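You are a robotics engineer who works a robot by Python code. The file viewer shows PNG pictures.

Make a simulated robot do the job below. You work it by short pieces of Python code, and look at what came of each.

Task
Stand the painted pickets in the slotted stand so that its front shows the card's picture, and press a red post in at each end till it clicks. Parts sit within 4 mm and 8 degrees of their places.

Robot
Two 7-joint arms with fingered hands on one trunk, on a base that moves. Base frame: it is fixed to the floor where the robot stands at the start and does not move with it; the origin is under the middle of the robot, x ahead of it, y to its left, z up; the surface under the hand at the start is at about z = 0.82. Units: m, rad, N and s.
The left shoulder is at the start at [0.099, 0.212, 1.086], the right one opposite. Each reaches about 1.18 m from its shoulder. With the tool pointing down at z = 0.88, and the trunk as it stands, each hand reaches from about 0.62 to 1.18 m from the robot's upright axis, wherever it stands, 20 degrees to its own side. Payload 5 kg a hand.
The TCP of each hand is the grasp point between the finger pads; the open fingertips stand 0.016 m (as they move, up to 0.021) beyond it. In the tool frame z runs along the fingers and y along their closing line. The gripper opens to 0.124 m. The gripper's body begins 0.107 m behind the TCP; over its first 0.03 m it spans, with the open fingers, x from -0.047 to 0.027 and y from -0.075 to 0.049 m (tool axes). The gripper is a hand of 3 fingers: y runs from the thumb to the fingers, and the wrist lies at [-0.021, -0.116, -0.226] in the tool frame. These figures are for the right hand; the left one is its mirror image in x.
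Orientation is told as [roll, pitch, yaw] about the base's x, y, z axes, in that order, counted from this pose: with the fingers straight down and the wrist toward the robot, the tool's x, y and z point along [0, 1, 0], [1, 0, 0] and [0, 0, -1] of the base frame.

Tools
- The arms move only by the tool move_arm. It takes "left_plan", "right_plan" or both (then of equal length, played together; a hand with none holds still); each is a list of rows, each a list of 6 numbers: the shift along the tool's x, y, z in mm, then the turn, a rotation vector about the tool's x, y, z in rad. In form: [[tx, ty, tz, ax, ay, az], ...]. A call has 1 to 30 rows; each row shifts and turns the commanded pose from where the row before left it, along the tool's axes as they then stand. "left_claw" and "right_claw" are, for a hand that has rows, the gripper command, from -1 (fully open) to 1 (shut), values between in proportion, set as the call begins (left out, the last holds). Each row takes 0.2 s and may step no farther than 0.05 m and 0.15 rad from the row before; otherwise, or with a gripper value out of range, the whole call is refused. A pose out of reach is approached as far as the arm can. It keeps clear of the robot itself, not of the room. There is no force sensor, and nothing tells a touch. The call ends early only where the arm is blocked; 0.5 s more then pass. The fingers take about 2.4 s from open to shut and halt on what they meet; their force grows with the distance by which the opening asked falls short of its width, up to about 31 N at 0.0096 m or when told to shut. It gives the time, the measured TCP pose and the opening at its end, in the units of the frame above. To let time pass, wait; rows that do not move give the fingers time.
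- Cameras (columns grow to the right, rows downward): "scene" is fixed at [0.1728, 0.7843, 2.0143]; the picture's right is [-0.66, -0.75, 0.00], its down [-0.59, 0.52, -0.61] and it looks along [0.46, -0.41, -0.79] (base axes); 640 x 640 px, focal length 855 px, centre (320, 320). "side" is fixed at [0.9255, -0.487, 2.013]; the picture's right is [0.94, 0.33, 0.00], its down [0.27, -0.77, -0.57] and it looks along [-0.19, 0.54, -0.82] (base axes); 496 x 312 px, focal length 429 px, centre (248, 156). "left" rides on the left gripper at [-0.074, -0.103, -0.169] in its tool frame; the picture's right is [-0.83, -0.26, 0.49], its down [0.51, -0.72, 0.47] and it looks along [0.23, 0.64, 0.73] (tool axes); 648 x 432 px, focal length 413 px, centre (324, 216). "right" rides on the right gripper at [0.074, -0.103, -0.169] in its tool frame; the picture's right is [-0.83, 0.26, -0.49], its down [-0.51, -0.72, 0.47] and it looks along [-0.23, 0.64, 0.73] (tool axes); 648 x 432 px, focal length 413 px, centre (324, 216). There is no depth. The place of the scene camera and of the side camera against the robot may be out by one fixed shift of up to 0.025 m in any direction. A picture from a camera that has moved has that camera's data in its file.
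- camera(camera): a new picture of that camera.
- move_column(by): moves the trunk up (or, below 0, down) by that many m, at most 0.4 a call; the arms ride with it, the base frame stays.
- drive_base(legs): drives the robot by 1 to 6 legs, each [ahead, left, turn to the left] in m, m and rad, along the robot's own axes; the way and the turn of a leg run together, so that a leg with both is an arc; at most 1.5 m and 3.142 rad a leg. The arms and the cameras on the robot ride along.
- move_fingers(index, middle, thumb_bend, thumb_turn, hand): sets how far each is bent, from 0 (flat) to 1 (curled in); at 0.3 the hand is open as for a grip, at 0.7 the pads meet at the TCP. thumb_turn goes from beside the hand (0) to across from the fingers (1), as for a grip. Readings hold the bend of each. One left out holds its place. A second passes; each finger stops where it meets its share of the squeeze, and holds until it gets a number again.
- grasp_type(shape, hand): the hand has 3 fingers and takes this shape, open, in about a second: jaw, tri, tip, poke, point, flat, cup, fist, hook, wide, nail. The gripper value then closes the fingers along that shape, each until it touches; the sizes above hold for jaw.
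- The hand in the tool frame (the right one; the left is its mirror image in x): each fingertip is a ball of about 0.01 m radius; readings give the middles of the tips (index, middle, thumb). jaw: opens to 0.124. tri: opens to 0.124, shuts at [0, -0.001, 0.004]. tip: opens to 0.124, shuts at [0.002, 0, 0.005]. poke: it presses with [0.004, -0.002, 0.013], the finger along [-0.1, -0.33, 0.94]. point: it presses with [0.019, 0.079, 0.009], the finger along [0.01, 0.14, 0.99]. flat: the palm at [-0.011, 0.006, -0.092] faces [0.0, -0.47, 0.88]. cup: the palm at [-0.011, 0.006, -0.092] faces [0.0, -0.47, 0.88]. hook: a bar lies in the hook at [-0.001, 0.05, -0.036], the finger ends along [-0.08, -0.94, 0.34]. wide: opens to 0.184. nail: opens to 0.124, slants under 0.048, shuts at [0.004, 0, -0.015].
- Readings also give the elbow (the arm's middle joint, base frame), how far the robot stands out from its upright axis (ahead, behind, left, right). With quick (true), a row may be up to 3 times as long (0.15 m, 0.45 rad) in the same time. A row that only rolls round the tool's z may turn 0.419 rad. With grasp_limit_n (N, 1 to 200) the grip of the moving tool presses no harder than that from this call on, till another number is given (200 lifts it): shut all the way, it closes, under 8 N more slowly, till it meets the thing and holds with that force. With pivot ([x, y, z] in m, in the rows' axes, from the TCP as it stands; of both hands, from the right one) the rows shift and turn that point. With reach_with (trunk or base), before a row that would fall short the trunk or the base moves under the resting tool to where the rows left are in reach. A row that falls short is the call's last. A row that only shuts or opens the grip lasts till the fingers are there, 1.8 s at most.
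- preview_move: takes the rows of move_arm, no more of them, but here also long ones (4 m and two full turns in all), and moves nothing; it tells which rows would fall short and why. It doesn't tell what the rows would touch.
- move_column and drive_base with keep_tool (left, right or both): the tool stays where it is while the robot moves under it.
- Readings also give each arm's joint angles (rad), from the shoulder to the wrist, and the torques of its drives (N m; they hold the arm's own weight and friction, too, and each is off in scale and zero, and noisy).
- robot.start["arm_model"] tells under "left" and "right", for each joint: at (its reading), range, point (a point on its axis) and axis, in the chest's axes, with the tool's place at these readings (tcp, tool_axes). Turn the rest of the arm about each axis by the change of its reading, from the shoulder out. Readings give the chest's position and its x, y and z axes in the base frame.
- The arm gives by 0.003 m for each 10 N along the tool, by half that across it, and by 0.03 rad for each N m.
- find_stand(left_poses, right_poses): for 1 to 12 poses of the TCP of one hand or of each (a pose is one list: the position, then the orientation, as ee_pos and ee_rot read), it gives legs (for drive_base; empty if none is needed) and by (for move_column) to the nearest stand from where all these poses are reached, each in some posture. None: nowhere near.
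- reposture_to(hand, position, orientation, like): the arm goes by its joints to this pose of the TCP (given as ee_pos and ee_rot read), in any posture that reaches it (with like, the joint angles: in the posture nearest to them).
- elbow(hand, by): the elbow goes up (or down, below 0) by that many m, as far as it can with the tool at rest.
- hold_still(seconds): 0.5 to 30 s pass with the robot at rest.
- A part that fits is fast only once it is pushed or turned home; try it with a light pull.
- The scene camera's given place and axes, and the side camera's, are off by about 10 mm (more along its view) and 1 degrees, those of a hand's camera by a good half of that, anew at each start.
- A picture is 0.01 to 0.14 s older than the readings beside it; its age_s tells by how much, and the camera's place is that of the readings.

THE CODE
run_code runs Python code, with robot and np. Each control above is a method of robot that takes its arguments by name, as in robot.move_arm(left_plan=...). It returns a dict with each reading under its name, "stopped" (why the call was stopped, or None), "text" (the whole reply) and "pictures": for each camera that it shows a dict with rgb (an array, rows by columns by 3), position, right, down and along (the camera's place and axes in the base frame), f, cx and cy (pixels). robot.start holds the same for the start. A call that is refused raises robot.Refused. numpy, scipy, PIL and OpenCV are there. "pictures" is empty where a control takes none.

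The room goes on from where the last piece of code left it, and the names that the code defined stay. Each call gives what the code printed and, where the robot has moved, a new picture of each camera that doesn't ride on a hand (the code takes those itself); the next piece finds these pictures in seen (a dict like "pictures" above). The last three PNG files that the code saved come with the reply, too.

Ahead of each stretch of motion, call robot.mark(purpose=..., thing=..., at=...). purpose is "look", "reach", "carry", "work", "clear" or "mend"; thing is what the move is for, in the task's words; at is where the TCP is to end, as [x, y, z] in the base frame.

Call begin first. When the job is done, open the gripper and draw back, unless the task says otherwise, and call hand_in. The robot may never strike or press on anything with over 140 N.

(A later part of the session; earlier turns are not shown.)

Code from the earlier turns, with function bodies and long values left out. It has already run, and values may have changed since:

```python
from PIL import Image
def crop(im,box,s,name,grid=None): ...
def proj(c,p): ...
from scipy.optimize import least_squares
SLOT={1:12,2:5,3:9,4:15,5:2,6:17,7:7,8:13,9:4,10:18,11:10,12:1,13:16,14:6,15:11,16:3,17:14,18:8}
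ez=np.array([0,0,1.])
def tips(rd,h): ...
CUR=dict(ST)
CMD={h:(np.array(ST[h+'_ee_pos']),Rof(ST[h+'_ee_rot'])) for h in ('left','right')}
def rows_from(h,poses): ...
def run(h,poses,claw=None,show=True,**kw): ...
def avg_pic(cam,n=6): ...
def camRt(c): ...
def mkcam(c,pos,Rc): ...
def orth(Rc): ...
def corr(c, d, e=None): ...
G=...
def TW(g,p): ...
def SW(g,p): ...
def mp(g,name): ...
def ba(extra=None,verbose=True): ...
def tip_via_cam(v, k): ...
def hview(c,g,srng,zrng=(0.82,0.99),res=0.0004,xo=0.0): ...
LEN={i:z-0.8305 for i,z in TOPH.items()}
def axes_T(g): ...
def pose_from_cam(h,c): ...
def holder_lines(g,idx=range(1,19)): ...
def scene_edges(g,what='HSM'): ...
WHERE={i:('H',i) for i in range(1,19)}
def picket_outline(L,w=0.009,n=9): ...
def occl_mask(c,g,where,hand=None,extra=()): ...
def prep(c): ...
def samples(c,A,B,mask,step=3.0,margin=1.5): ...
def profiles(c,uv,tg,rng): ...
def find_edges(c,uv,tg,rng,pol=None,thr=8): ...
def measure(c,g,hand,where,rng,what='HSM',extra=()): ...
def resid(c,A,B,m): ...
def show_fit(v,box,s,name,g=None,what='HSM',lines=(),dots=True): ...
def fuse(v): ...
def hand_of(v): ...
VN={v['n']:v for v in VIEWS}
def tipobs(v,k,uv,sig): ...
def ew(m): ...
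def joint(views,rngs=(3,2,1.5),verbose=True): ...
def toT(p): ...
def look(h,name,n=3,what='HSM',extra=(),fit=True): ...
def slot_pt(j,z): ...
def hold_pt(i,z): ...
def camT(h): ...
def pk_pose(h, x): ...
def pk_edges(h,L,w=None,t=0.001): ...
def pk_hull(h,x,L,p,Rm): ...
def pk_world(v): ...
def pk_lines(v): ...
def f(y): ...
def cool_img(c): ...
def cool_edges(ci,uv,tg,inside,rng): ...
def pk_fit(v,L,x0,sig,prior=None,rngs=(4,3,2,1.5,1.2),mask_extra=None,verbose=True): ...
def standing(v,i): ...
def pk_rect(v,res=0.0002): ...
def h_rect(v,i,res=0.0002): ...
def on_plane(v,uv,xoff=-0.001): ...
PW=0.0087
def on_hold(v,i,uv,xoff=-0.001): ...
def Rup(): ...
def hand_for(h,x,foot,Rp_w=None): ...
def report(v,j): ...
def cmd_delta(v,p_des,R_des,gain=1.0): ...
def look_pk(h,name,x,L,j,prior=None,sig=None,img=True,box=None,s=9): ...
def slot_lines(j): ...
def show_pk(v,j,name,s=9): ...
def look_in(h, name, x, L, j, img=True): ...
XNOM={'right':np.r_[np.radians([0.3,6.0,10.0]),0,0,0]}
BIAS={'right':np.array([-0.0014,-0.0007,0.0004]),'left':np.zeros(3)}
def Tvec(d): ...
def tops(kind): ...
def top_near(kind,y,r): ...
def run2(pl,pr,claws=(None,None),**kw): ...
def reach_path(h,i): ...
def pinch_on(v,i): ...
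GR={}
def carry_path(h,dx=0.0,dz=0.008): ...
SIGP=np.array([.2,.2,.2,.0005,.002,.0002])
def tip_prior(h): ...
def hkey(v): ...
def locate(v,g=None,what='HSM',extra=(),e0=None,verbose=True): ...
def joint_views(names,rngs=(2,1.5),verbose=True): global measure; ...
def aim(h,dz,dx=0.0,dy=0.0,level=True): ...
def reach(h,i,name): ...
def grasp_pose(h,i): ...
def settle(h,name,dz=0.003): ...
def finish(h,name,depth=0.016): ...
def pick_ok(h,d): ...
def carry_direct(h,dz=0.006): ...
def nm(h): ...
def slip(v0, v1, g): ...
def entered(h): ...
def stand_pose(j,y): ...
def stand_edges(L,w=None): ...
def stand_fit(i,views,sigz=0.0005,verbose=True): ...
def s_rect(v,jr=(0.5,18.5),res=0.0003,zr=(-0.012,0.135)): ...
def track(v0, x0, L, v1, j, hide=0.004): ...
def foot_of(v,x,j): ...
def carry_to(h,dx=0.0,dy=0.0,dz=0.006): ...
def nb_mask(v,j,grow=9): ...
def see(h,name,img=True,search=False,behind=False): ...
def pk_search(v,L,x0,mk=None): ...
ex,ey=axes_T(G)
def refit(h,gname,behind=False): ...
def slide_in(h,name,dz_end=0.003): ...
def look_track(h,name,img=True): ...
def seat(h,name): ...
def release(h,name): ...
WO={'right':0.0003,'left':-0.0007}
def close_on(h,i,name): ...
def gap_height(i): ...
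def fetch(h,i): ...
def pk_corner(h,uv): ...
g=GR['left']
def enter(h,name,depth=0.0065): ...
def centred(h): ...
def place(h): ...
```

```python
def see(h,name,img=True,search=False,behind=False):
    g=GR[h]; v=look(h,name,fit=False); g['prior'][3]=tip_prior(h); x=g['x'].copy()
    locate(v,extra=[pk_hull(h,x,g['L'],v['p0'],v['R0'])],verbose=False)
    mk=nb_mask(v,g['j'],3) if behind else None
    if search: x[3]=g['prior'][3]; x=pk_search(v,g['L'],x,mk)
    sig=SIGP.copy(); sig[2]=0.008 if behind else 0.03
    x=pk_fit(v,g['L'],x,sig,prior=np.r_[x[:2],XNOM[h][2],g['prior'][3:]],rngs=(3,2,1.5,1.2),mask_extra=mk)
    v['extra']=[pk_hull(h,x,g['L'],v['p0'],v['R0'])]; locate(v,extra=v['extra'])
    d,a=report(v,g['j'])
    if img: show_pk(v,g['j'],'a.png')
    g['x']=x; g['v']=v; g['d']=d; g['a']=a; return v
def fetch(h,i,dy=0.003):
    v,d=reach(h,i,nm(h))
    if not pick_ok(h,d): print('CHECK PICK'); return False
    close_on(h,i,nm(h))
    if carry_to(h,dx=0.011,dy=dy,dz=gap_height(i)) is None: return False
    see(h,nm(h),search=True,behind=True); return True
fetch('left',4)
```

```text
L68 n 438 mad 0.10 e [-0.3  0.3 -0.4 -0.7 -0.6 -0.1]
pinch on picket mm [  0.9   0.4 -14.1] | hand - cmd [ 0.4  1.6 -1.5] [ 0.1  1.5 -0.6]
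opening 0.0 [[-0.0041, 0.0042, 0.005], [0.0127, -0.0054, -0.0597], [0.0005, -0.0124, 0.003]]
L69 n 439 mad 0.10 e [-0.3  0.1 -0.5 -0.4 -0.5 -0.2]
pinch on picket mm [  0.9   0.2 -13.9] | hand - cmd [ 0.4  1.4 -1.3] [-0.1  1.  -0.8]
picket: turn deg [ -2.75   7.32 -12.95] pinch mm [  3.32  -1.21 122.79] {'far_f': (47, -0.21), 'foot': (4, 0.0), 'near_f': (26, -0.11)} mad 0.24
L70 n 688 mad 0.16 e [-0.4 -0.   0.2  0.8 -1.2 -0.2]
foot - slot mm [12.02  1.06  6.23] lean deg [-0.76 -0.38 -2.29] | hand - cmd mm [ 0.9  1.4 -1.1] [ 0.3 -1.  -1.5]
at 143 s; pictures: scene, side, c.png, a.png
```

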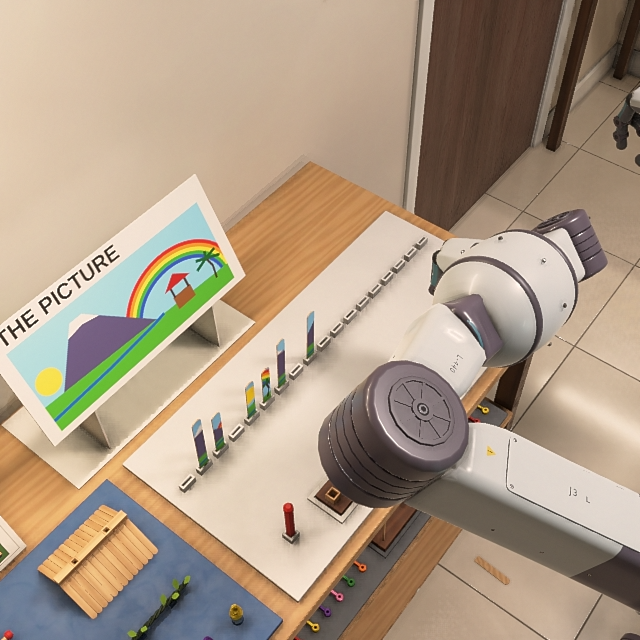

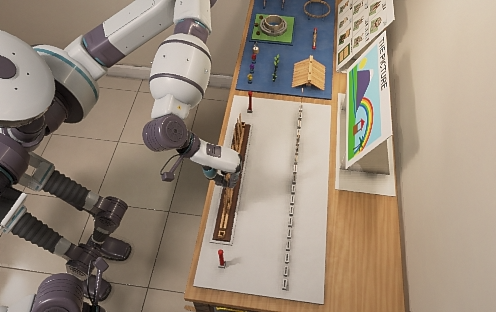

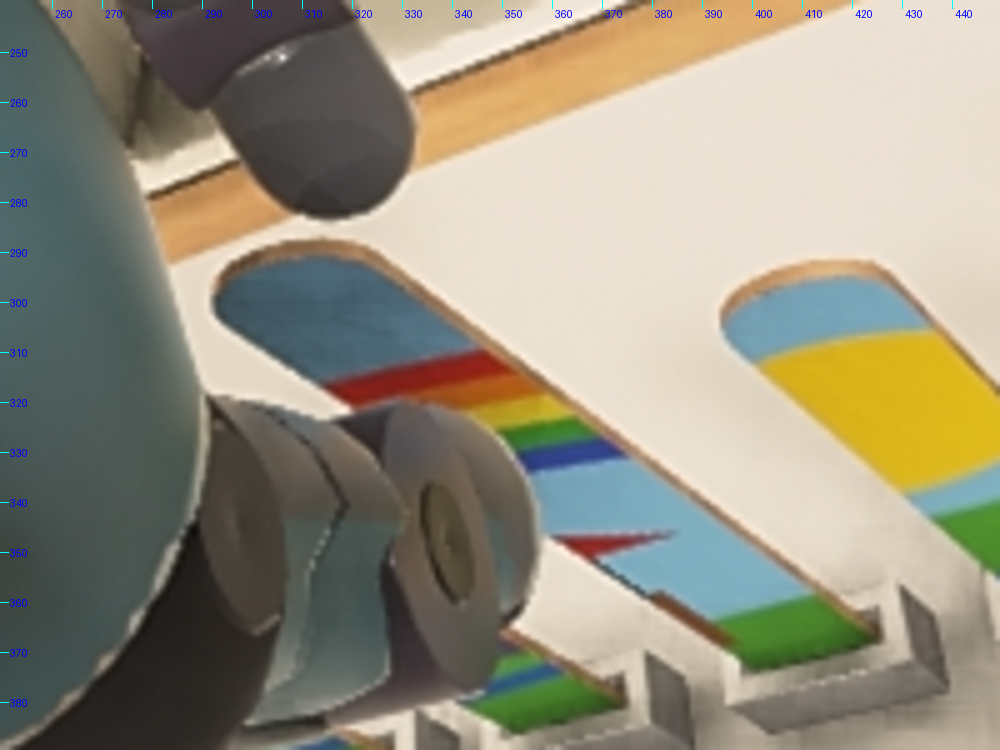

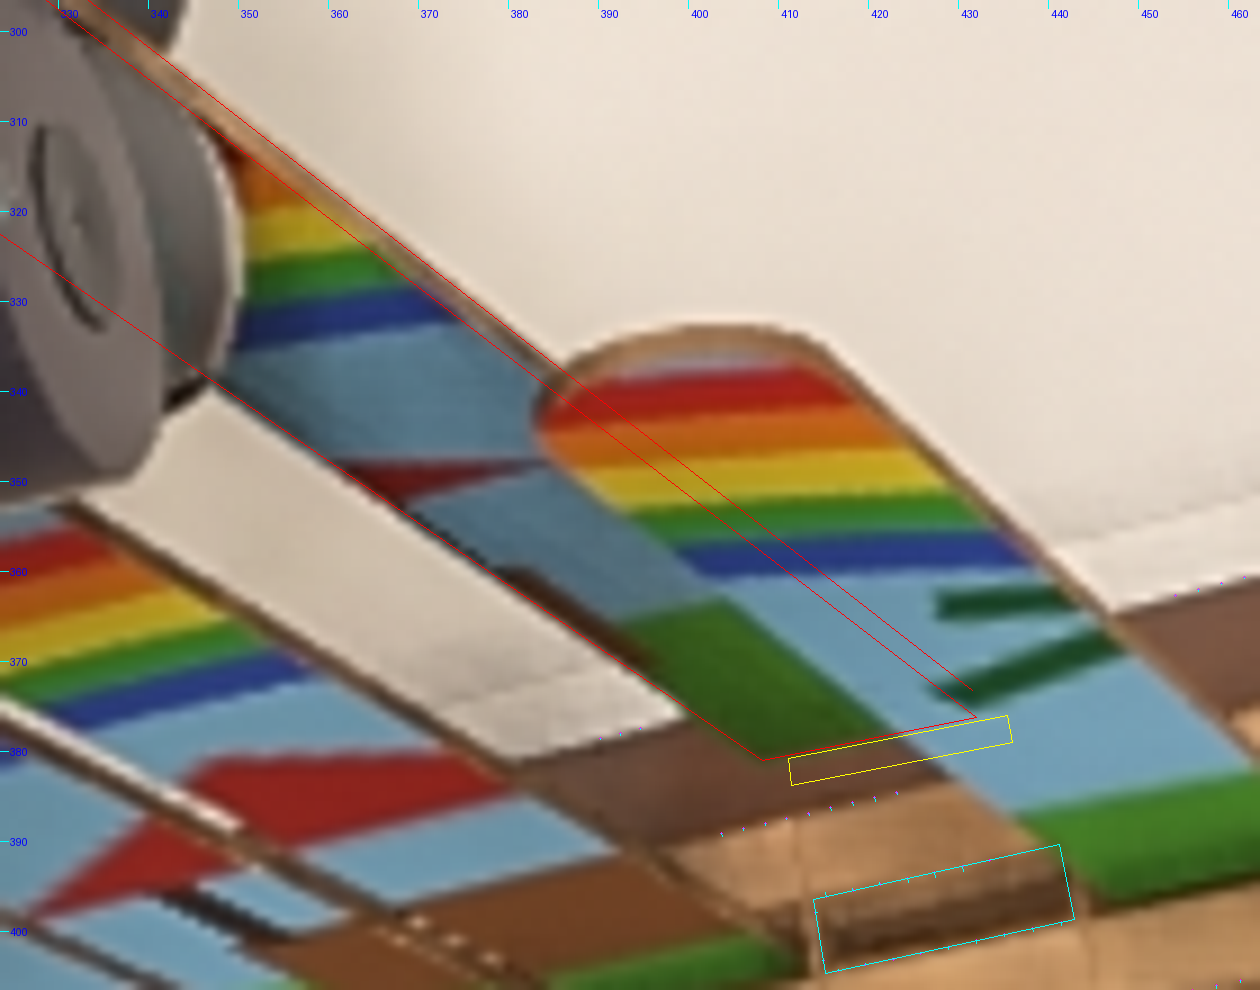

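```python
def go_in(h):
    g=GR[h]; g['x'][2]=0.7*XNOM[h][2]+0.3*g['x'][2]
    slide_in(h,nm(h)); Image.open('a.png').save('c.png'); return place(h)
print(go_in('left'))
```

```text
picket: turn deg [ -2.82   7.32 -12.21] pinch mm [  3.44  -1.15 122.77] {'far_f': (49, 0.03), 'foot': (10, 0.01), 'near_f': (96, 0.01)} mad 0.12
L71 n 730 mad 0.14 e [-1.3 -0.2 -0.4  1.  -0.8 -0.9]
foot - slot mm [-0.37 -0.22  3.49] lean deg [-0.15  0.15 -0.83] | hand - cmd mm [ 1.   1.5 -0.7] [-2.2  0.8 -2.4]
L72 foot really at mm [ 0.1 -0.2 -7.3] unmoved it would be [-0.  -0.7 -7.4] slide mm 0.0 hand - cmd [ 1.1  0.8 -1.5]
L73 foot really at mm [  0.   -0.3 -13. ] unmoved it would be [ -0.3  -0.3 -13.3] slide mm 0.3 hand - cmd [ 0.8  0.8 -0.5]
L74 n 766 mad 0.14 e [-0.   0.1 -0.4  0.6 -0.3 -0.1]
True
at 148 s; pictures: scene, side, c.png, a.png, b.png
```

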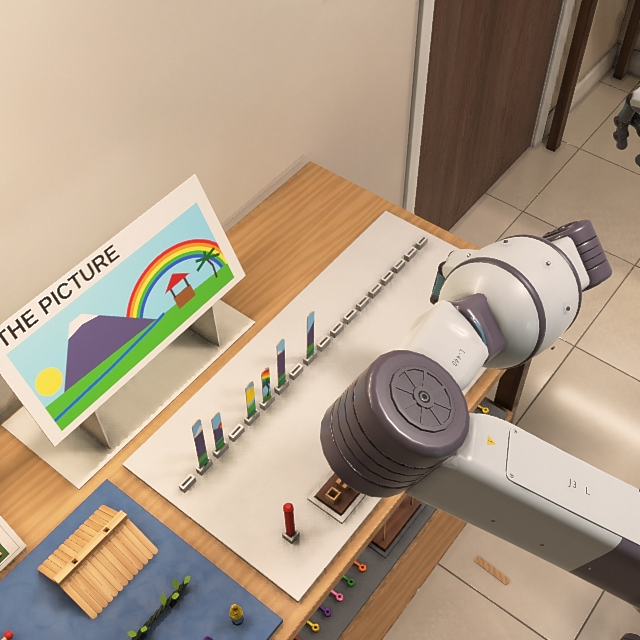

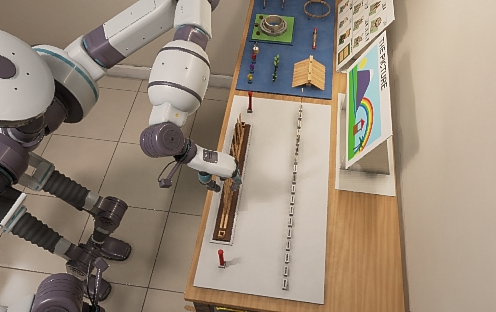

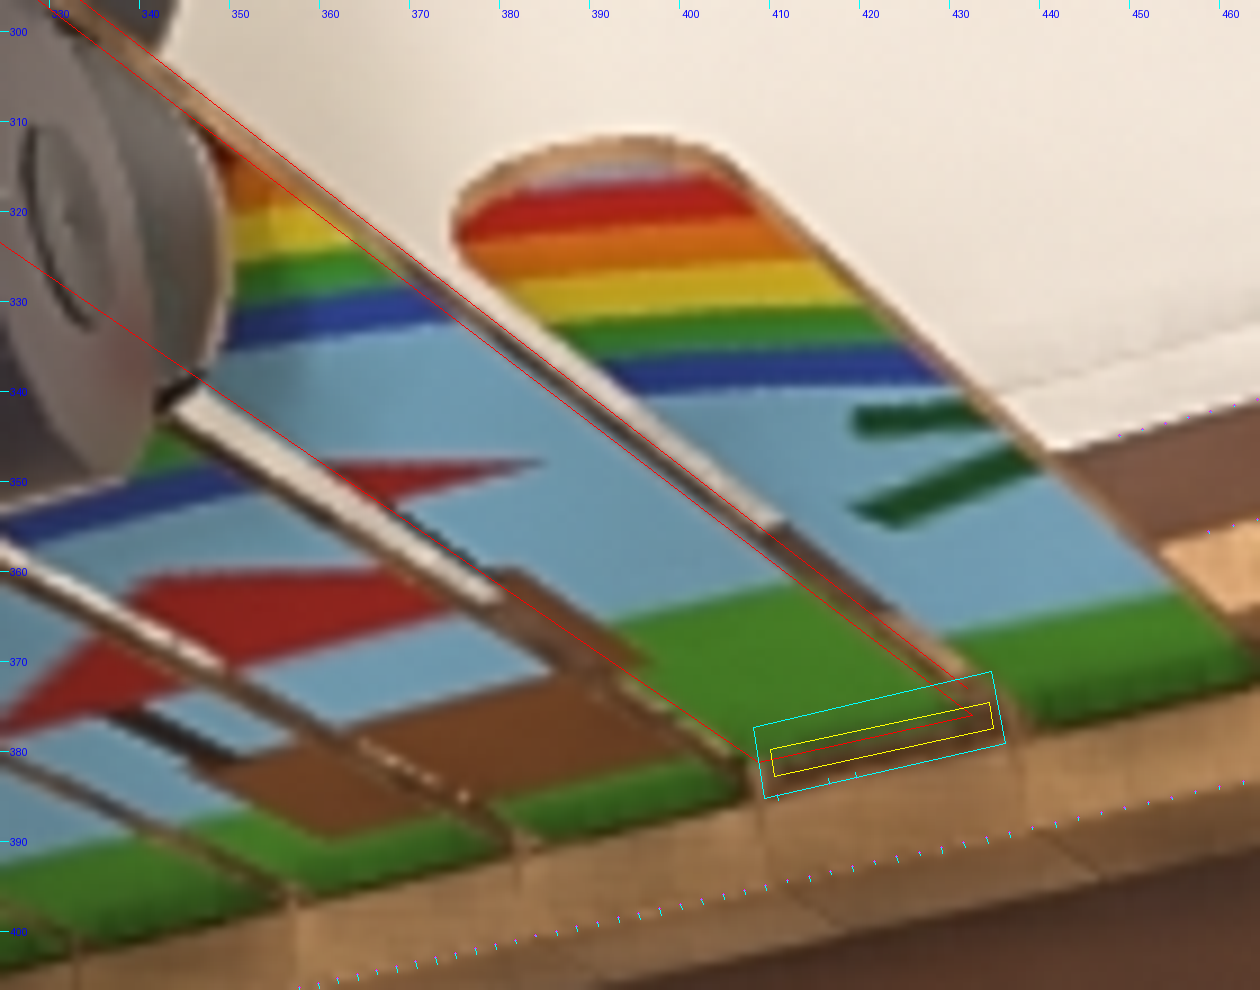

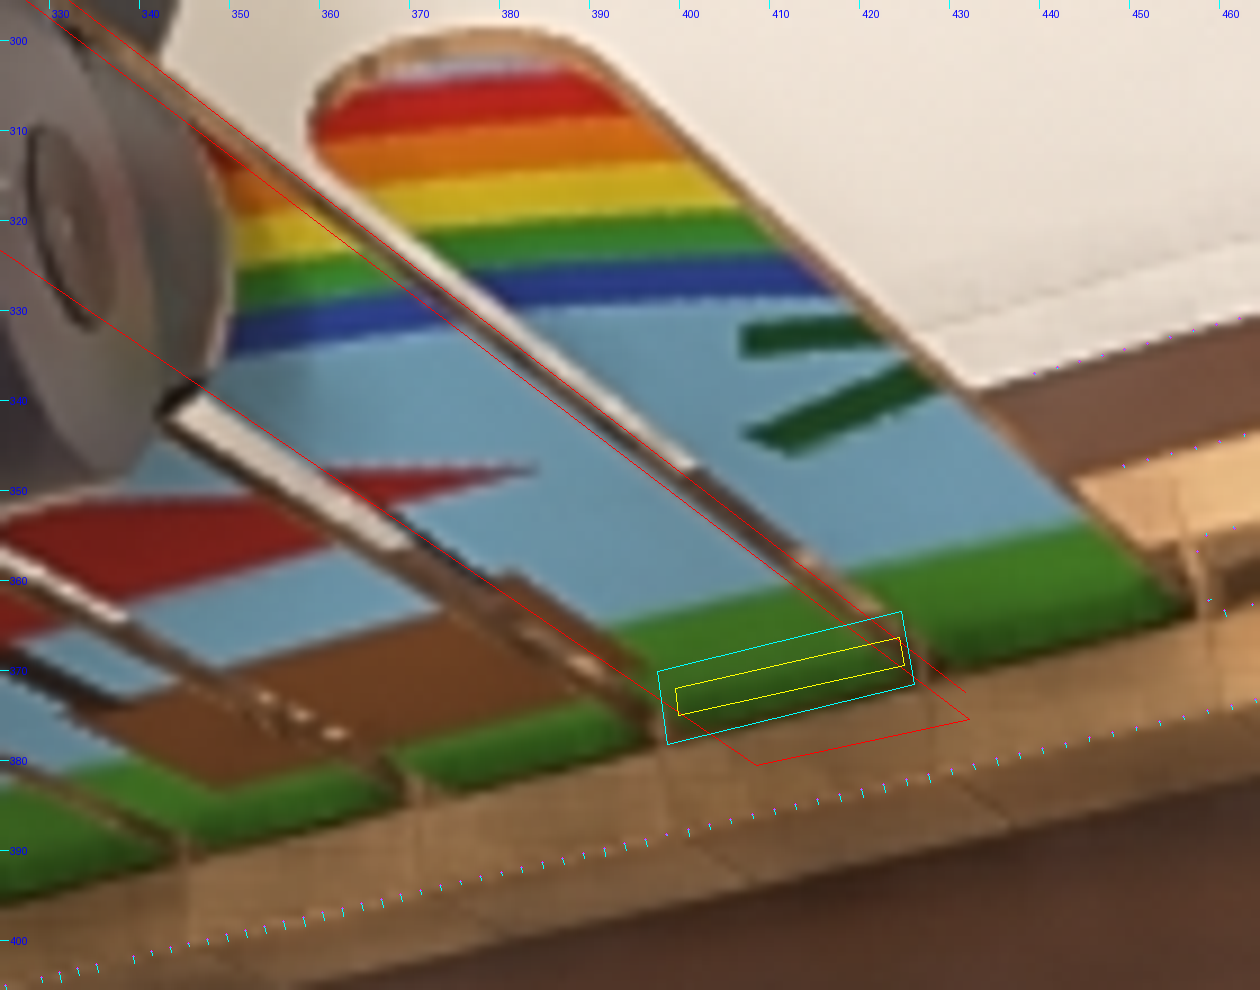

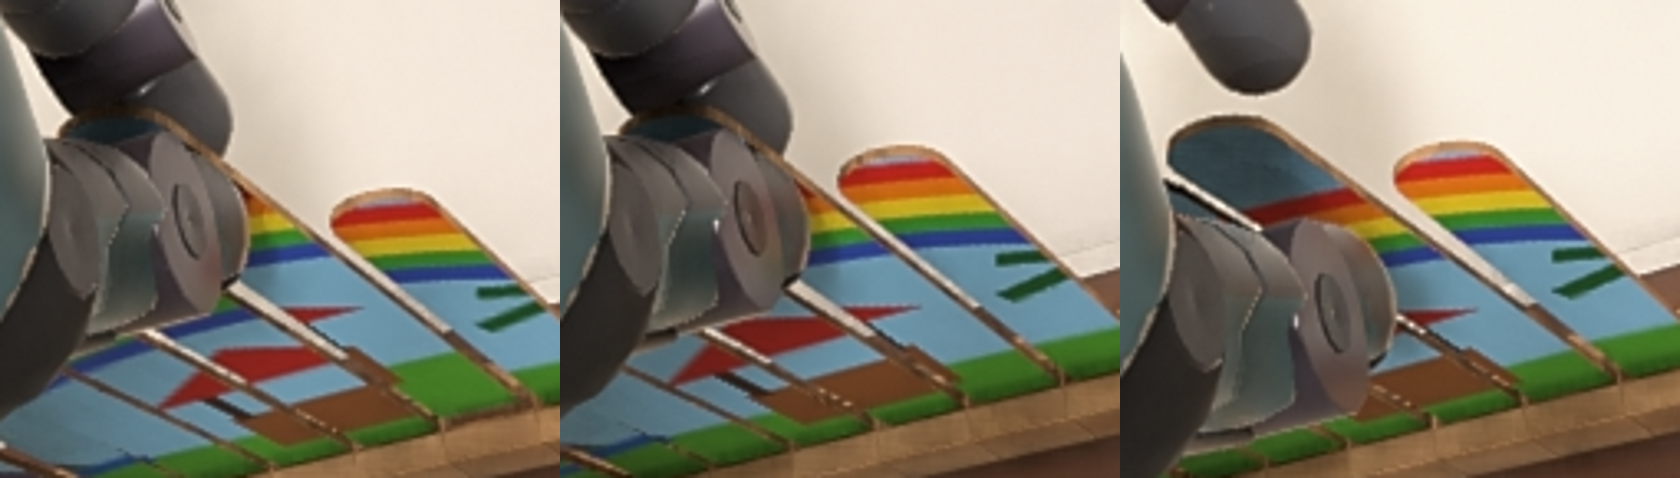

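```python
XNOM['left']=np.r_[np.radians([-2.0,7.5,-11.2]),0,0,0]
x=XNOM['left'].copy(); x[5]=LEN[6]-0.014
pts=[hand_for('left',x,slot_pt(17,G['zr']+dz)+ex*dx) for dx,dz in ((0.06,0.025),(0.011,0.018),(0,0.003),(0,-0.015),(0,0.04))]
t=robot.preview_move(left_plan=rows_from('left',pts))['text']; print(t); print(CUR['left_joint angles'])
if t.startswith('every row'): fetch('left',6,dy=0.0)
```

```text
every row is in reach
left fingertips at the last pose, as now bent (base frame): [[0.688, 0.051, 0.983], [0.65, 0.05, 1.044], [0.644, 0.036, 0.979]]
[-0.346, 2.525, 1.162, 2.243, 1.206, -1.557, 1.967]
L75 n 343 mad 0.14 e [-0.6  0.4 -0.5 -0.5 -0.7 -0.7]
pinch on picket mm [ -0.   -0.3 -13.3] | hand - cmd [-0.5  0.9 -0.6] [-0.7  3.   1.6]
opening 0.0002 [[-0.0038, 0.0055, 0.0049], [0.0125, -0.0028, -0.0557], [0.0002, -0.0124, 0.0041]]
L76 n 457 mad 0.17 e [-0.6  0.2 -0.3 -0.4 -0.9 -1.3]
pinch on picket mm [  0.5  -0.4 -13.2] | hand - cmd [-0.   0.8 -0.6] [-0.9  2.8  1.9]
picket: turn deg [ -4.08   6.56 -12.62] pinch mm [ 2.6  -3.4  85.07] {'far_f': (40, -0.13), 'foot': (11, 0.03), 'near_f': (67, -0.02)} mad 0.12
L77 n 581 mad 0.16 e [-0.9 -0.5  0.9  0.6 -0.7 -0.2]
foot - slot mm [13.85 -2.25 16.29] lean deg [-1.85 -0.97 -1.46] | hand - cmd mm [ 2.   0.6 -1. ] [0.  2.3 1.7]
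at 157 s; pictures: scene, side, c.png, a.png
```

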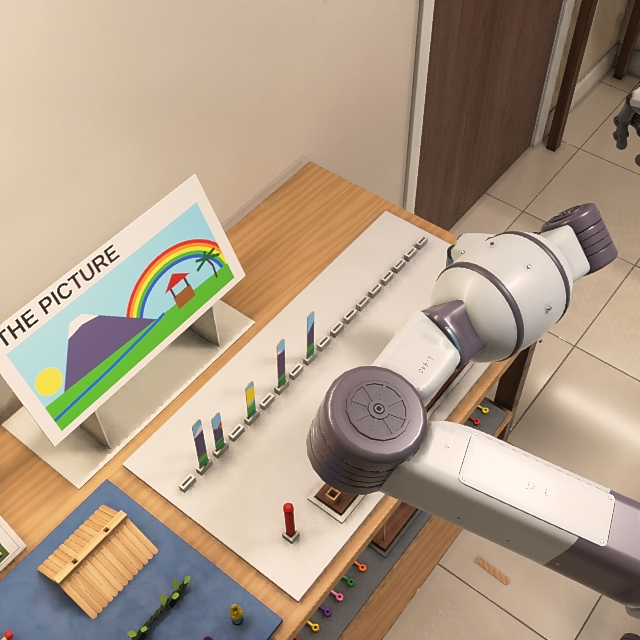

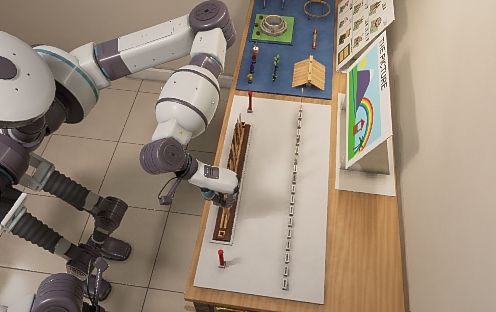

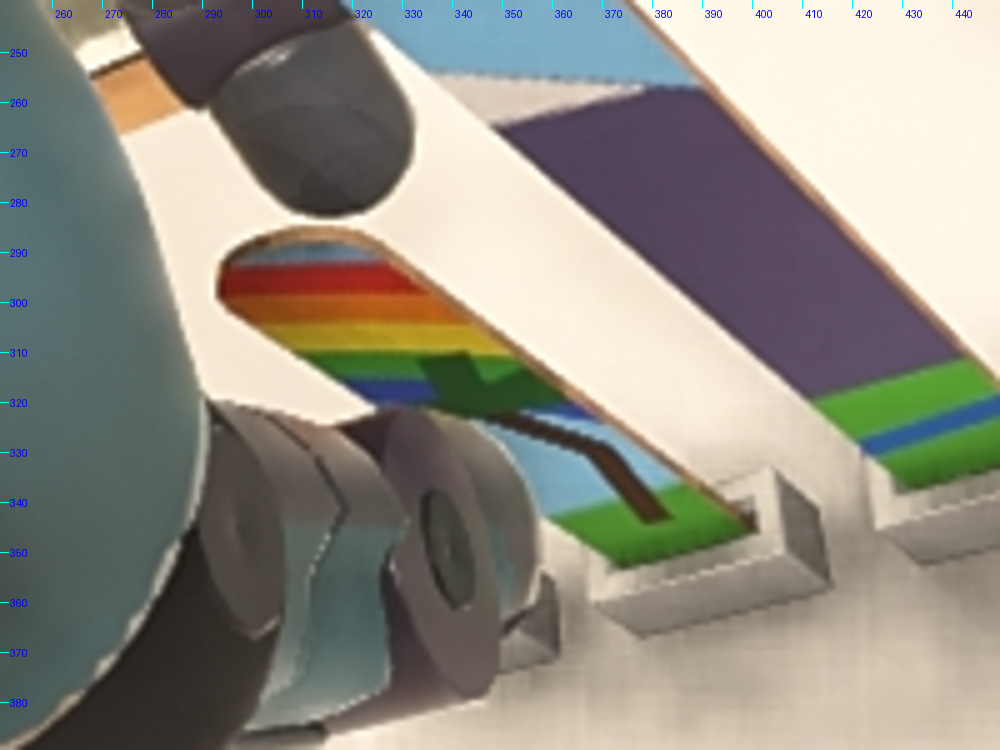

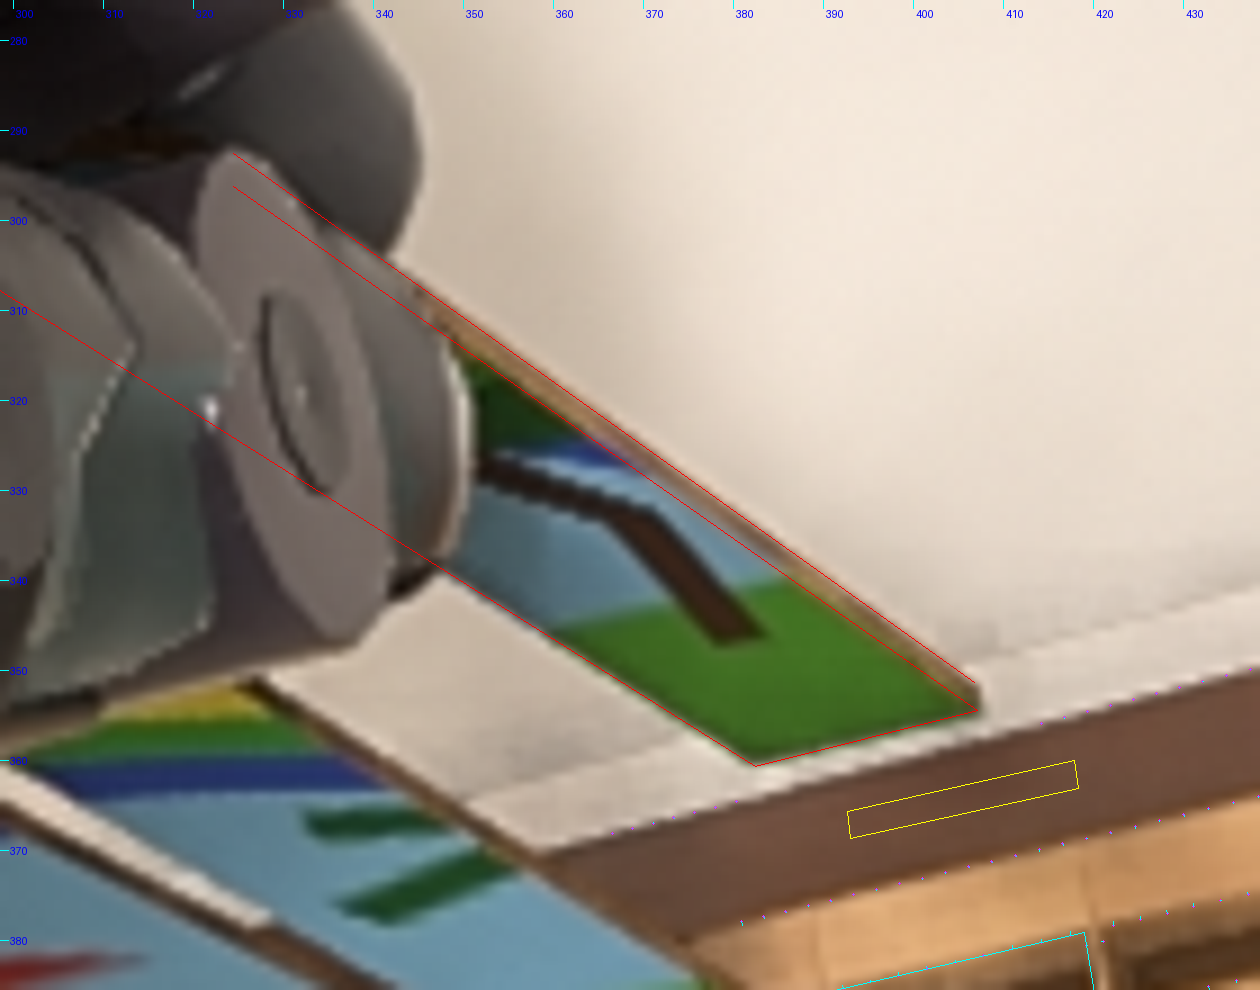

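```python
print(go_in('left')); print(CUR['left_joint angles'])
```

```text
picket: turn deg [ -5.54  11.1  -12.85] pinch mm [ 1.71 -2.57 85.06] {'far_f': (43, -0.0), 'near_f': (65, 0.02)} mad 0.13
L78 n 583 mad 0.15 e [-0.9 -0.9 -0.2  0.4  0.2 -0.3]
foot - slot mm [ 3.65 -2.24 17.23] lean deg [-3.06  3.91 -1.28] | hand - cmd mm [10.5  3.7 12.9] [-19.3  -9.9   0.7]
NOT CENTRED
False
[-0.798, 2.559, 1.621, 2.168, 1.014, -1.906, 1.824]
at 158 s; pictures: scene, side, a.png, c.png
```

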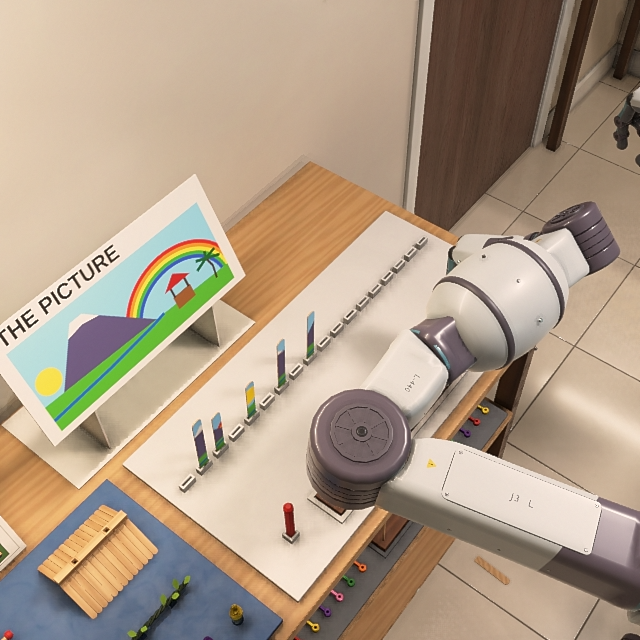

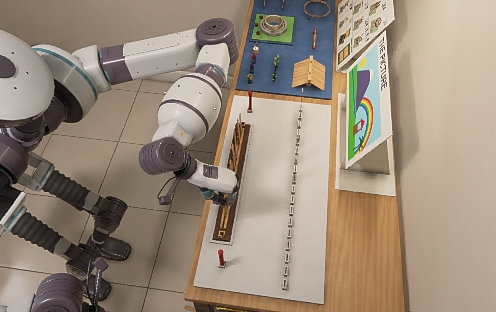

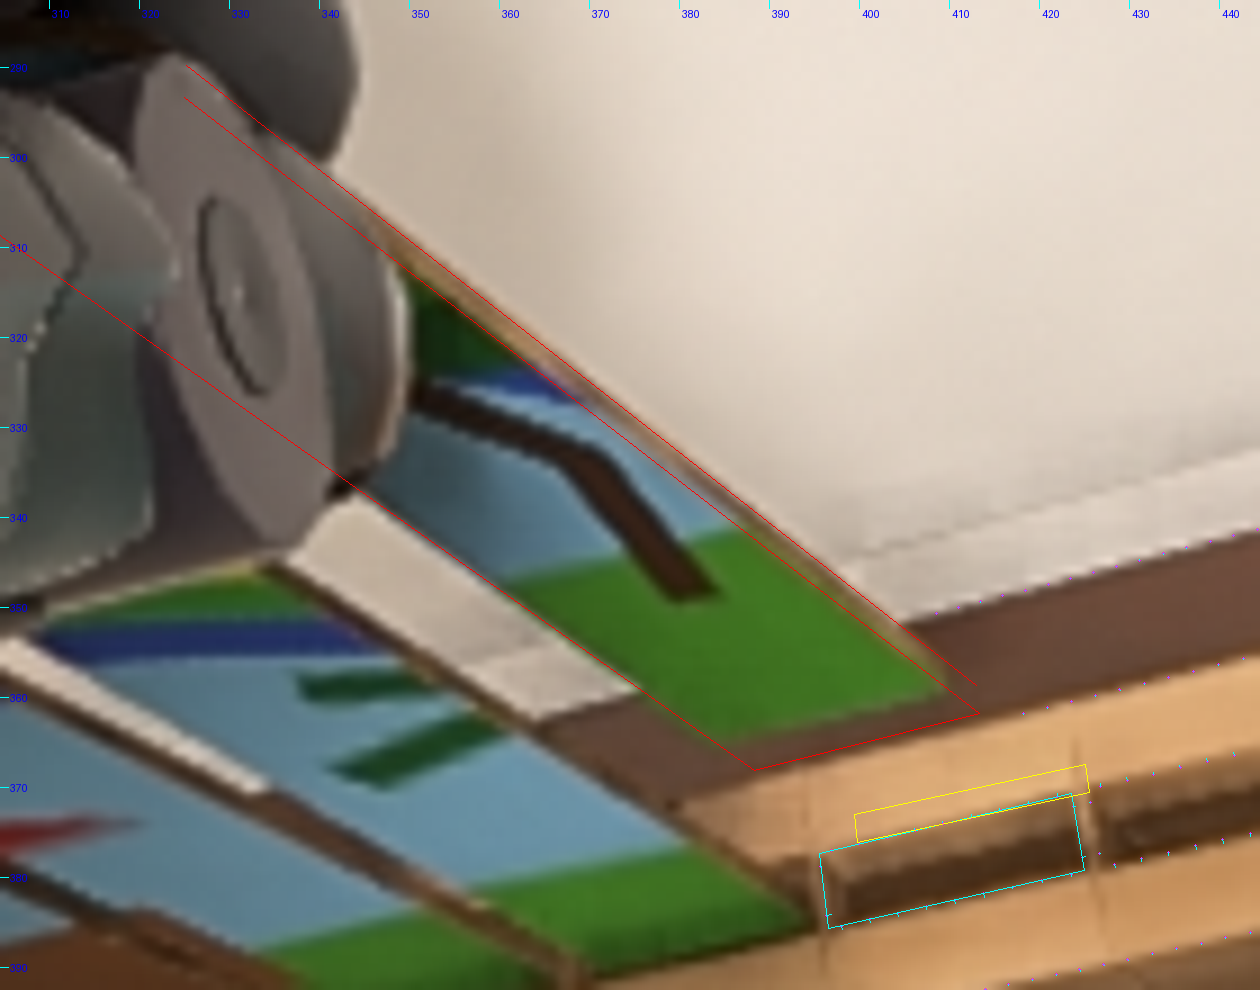

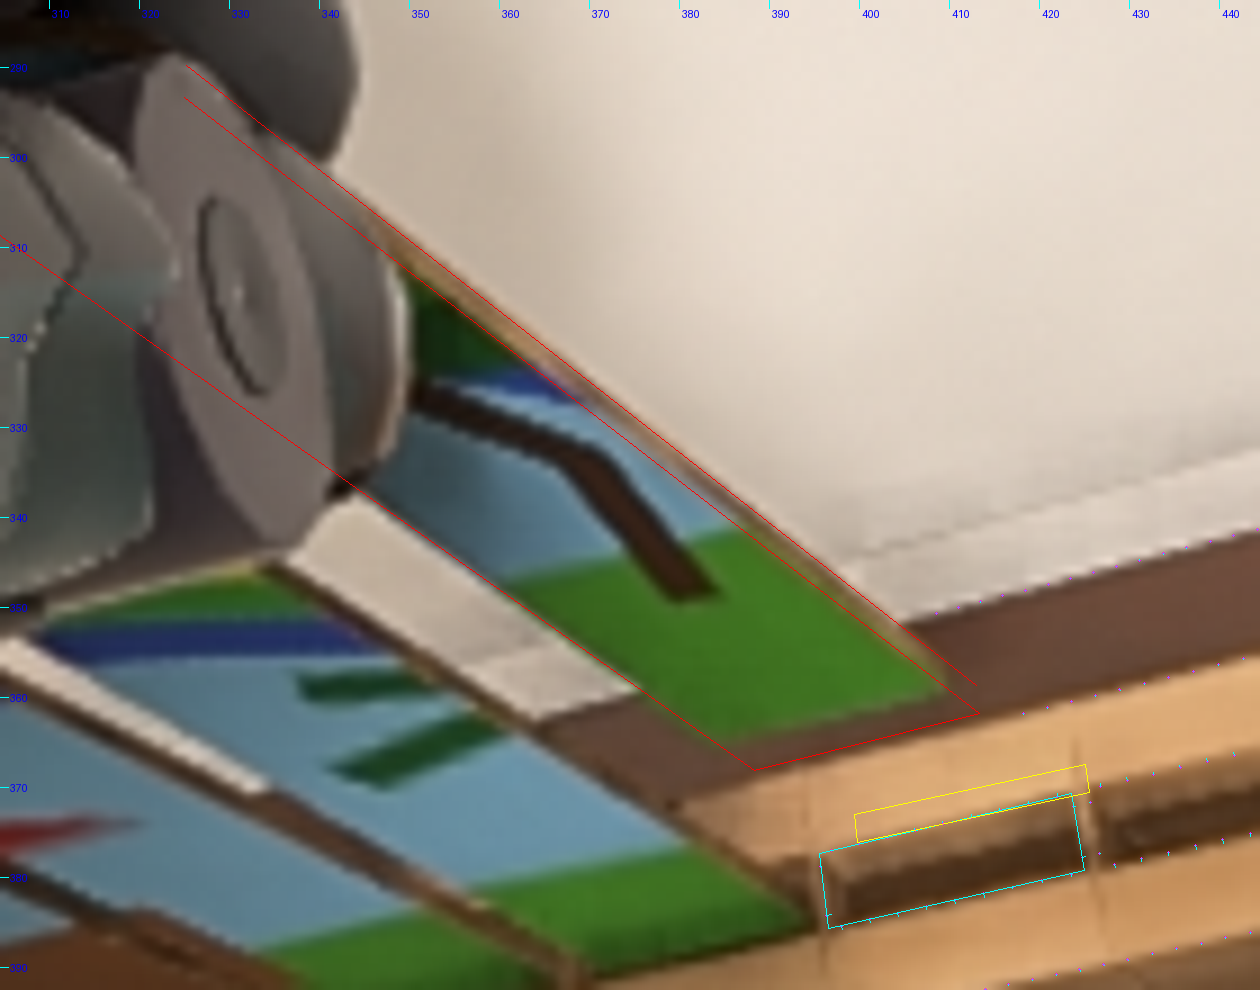

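```python
print(CUR['text'])
print(VN['L77']['rd']['left_fingertips'],VN['L77']['rd']['left_bend'],VN['L71']['rd']['left_fingertips'],VN['L71']['rd']['left_bend'])
print(robot.preview_move(left_plan=[[0,0,0,0,0,0]])['text']); print(tips(CUR,'left'))
Image.fromarray(np.vstack([np.hstack([np.array(Image.fromarray(VN[n]['pic']['rgb']).crop((200,200,440,420)).resize((840,770),Image.BICUBIC)) for n in ns]) for ns in (('L70','L76'),('L77','L78'))])).save('a.png')
crop(avg_pic('side',6)['rgb'],(170,130,270,250),10,'b.png',10)
```

```text
time: 157.5
left_ee_pos: [0.6761, 0.0459, 0.9613]
left_ee_rot: [0.037, -0.125, 0.387]
left_opening: 0.0002
left_shape: tip
left_bend: [0.7, 1.0, 0.7, 1.0]
left_fingertips: [[-0.0043, 0.0055, 0.0053], [0.0135, -0.0034, -0.0711], [-0.0005, -0.01, 0.003]]
left_joint angles: [-0.798, 2.559, 1.621, 2.168, 1.014, -1.906, 1.824]
left_joint torques: [32.9, 0.92, 15.01, -1.3, -1.52, -0.39, 0.41]
left_elbow: [0.5119, 0.4435, 1.1491]
left hand out of reach, approached as far as the arm can: row 2 (row 2: joint 2 at its end (1 is at the shoulder); short by 0.006 m and 0.017 rad)
right_ee_pos: [0.6785, -0.3722, 1.0297]
right_ee_rot: [-0.001, -0.151, -0.102]
right_opening: 0.0244
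right_shape: tip
right_bend: [0.61, 0.93, 0.62, 1.0]
right_fingertips: [[0.0018, 0.022, 0.0047], [-0.0128, -0.0042, -0.0574], [0.0005, -0.0228, 0.0028]]
right_joint angles: [2.485, 1.379, -1.52, 2.19, 1.171, -1.325, 0.949]
right_joint torques: [22.98, -6.69, 18.6, -3.08, -1.14, 0.57, -0.61]
right_elbow: [0.2199, -0.6767, 1.1253]
left joints allow a turn about the tool's z of: [2.793, 0.0]
trunk travel left (down, up): [-0.275, 0.289]
robot x, y, heading: [0.0005, -0.0014, -0.003]
stands out: [0.731, 0.297, 0.52, 0.756]
chest position: [0.0827, 0.0008, 1.0996]
chest axes: [[0.8081, 0.0, -0.589], [0.0001, 1.0, 0.0001], [0.589, -0.0001, 0.8081]]
[[-0.0031, 0.0052, 0.0048], [0.0135, -0.0034, -0.0711], [0.0001, -0.0113, 0.0024]] [0.7, 1.0, 0.7, 1.0] [[-0.0038, 0.0042, 0.0053], [0.0119, -0.0036, -0.0707], [0.0005, -0.0124, 0.003]] [0.7, 1.0, 0.68, 1.0]
every row is in reach
left fingertips at the last pose, as now bent (base frame): [[0.684, 0.044, 0.958], [0.662, 0.05, 1.033], [0.668, 0.041, 0.958]]
[[0.6833 0.0444 0.9566]
 [0.6606 0.0513 1.0319]
 [0.6674 0.0419 0.9571]]
at 158 s; pictures: scene, side, a.png, b.png
```

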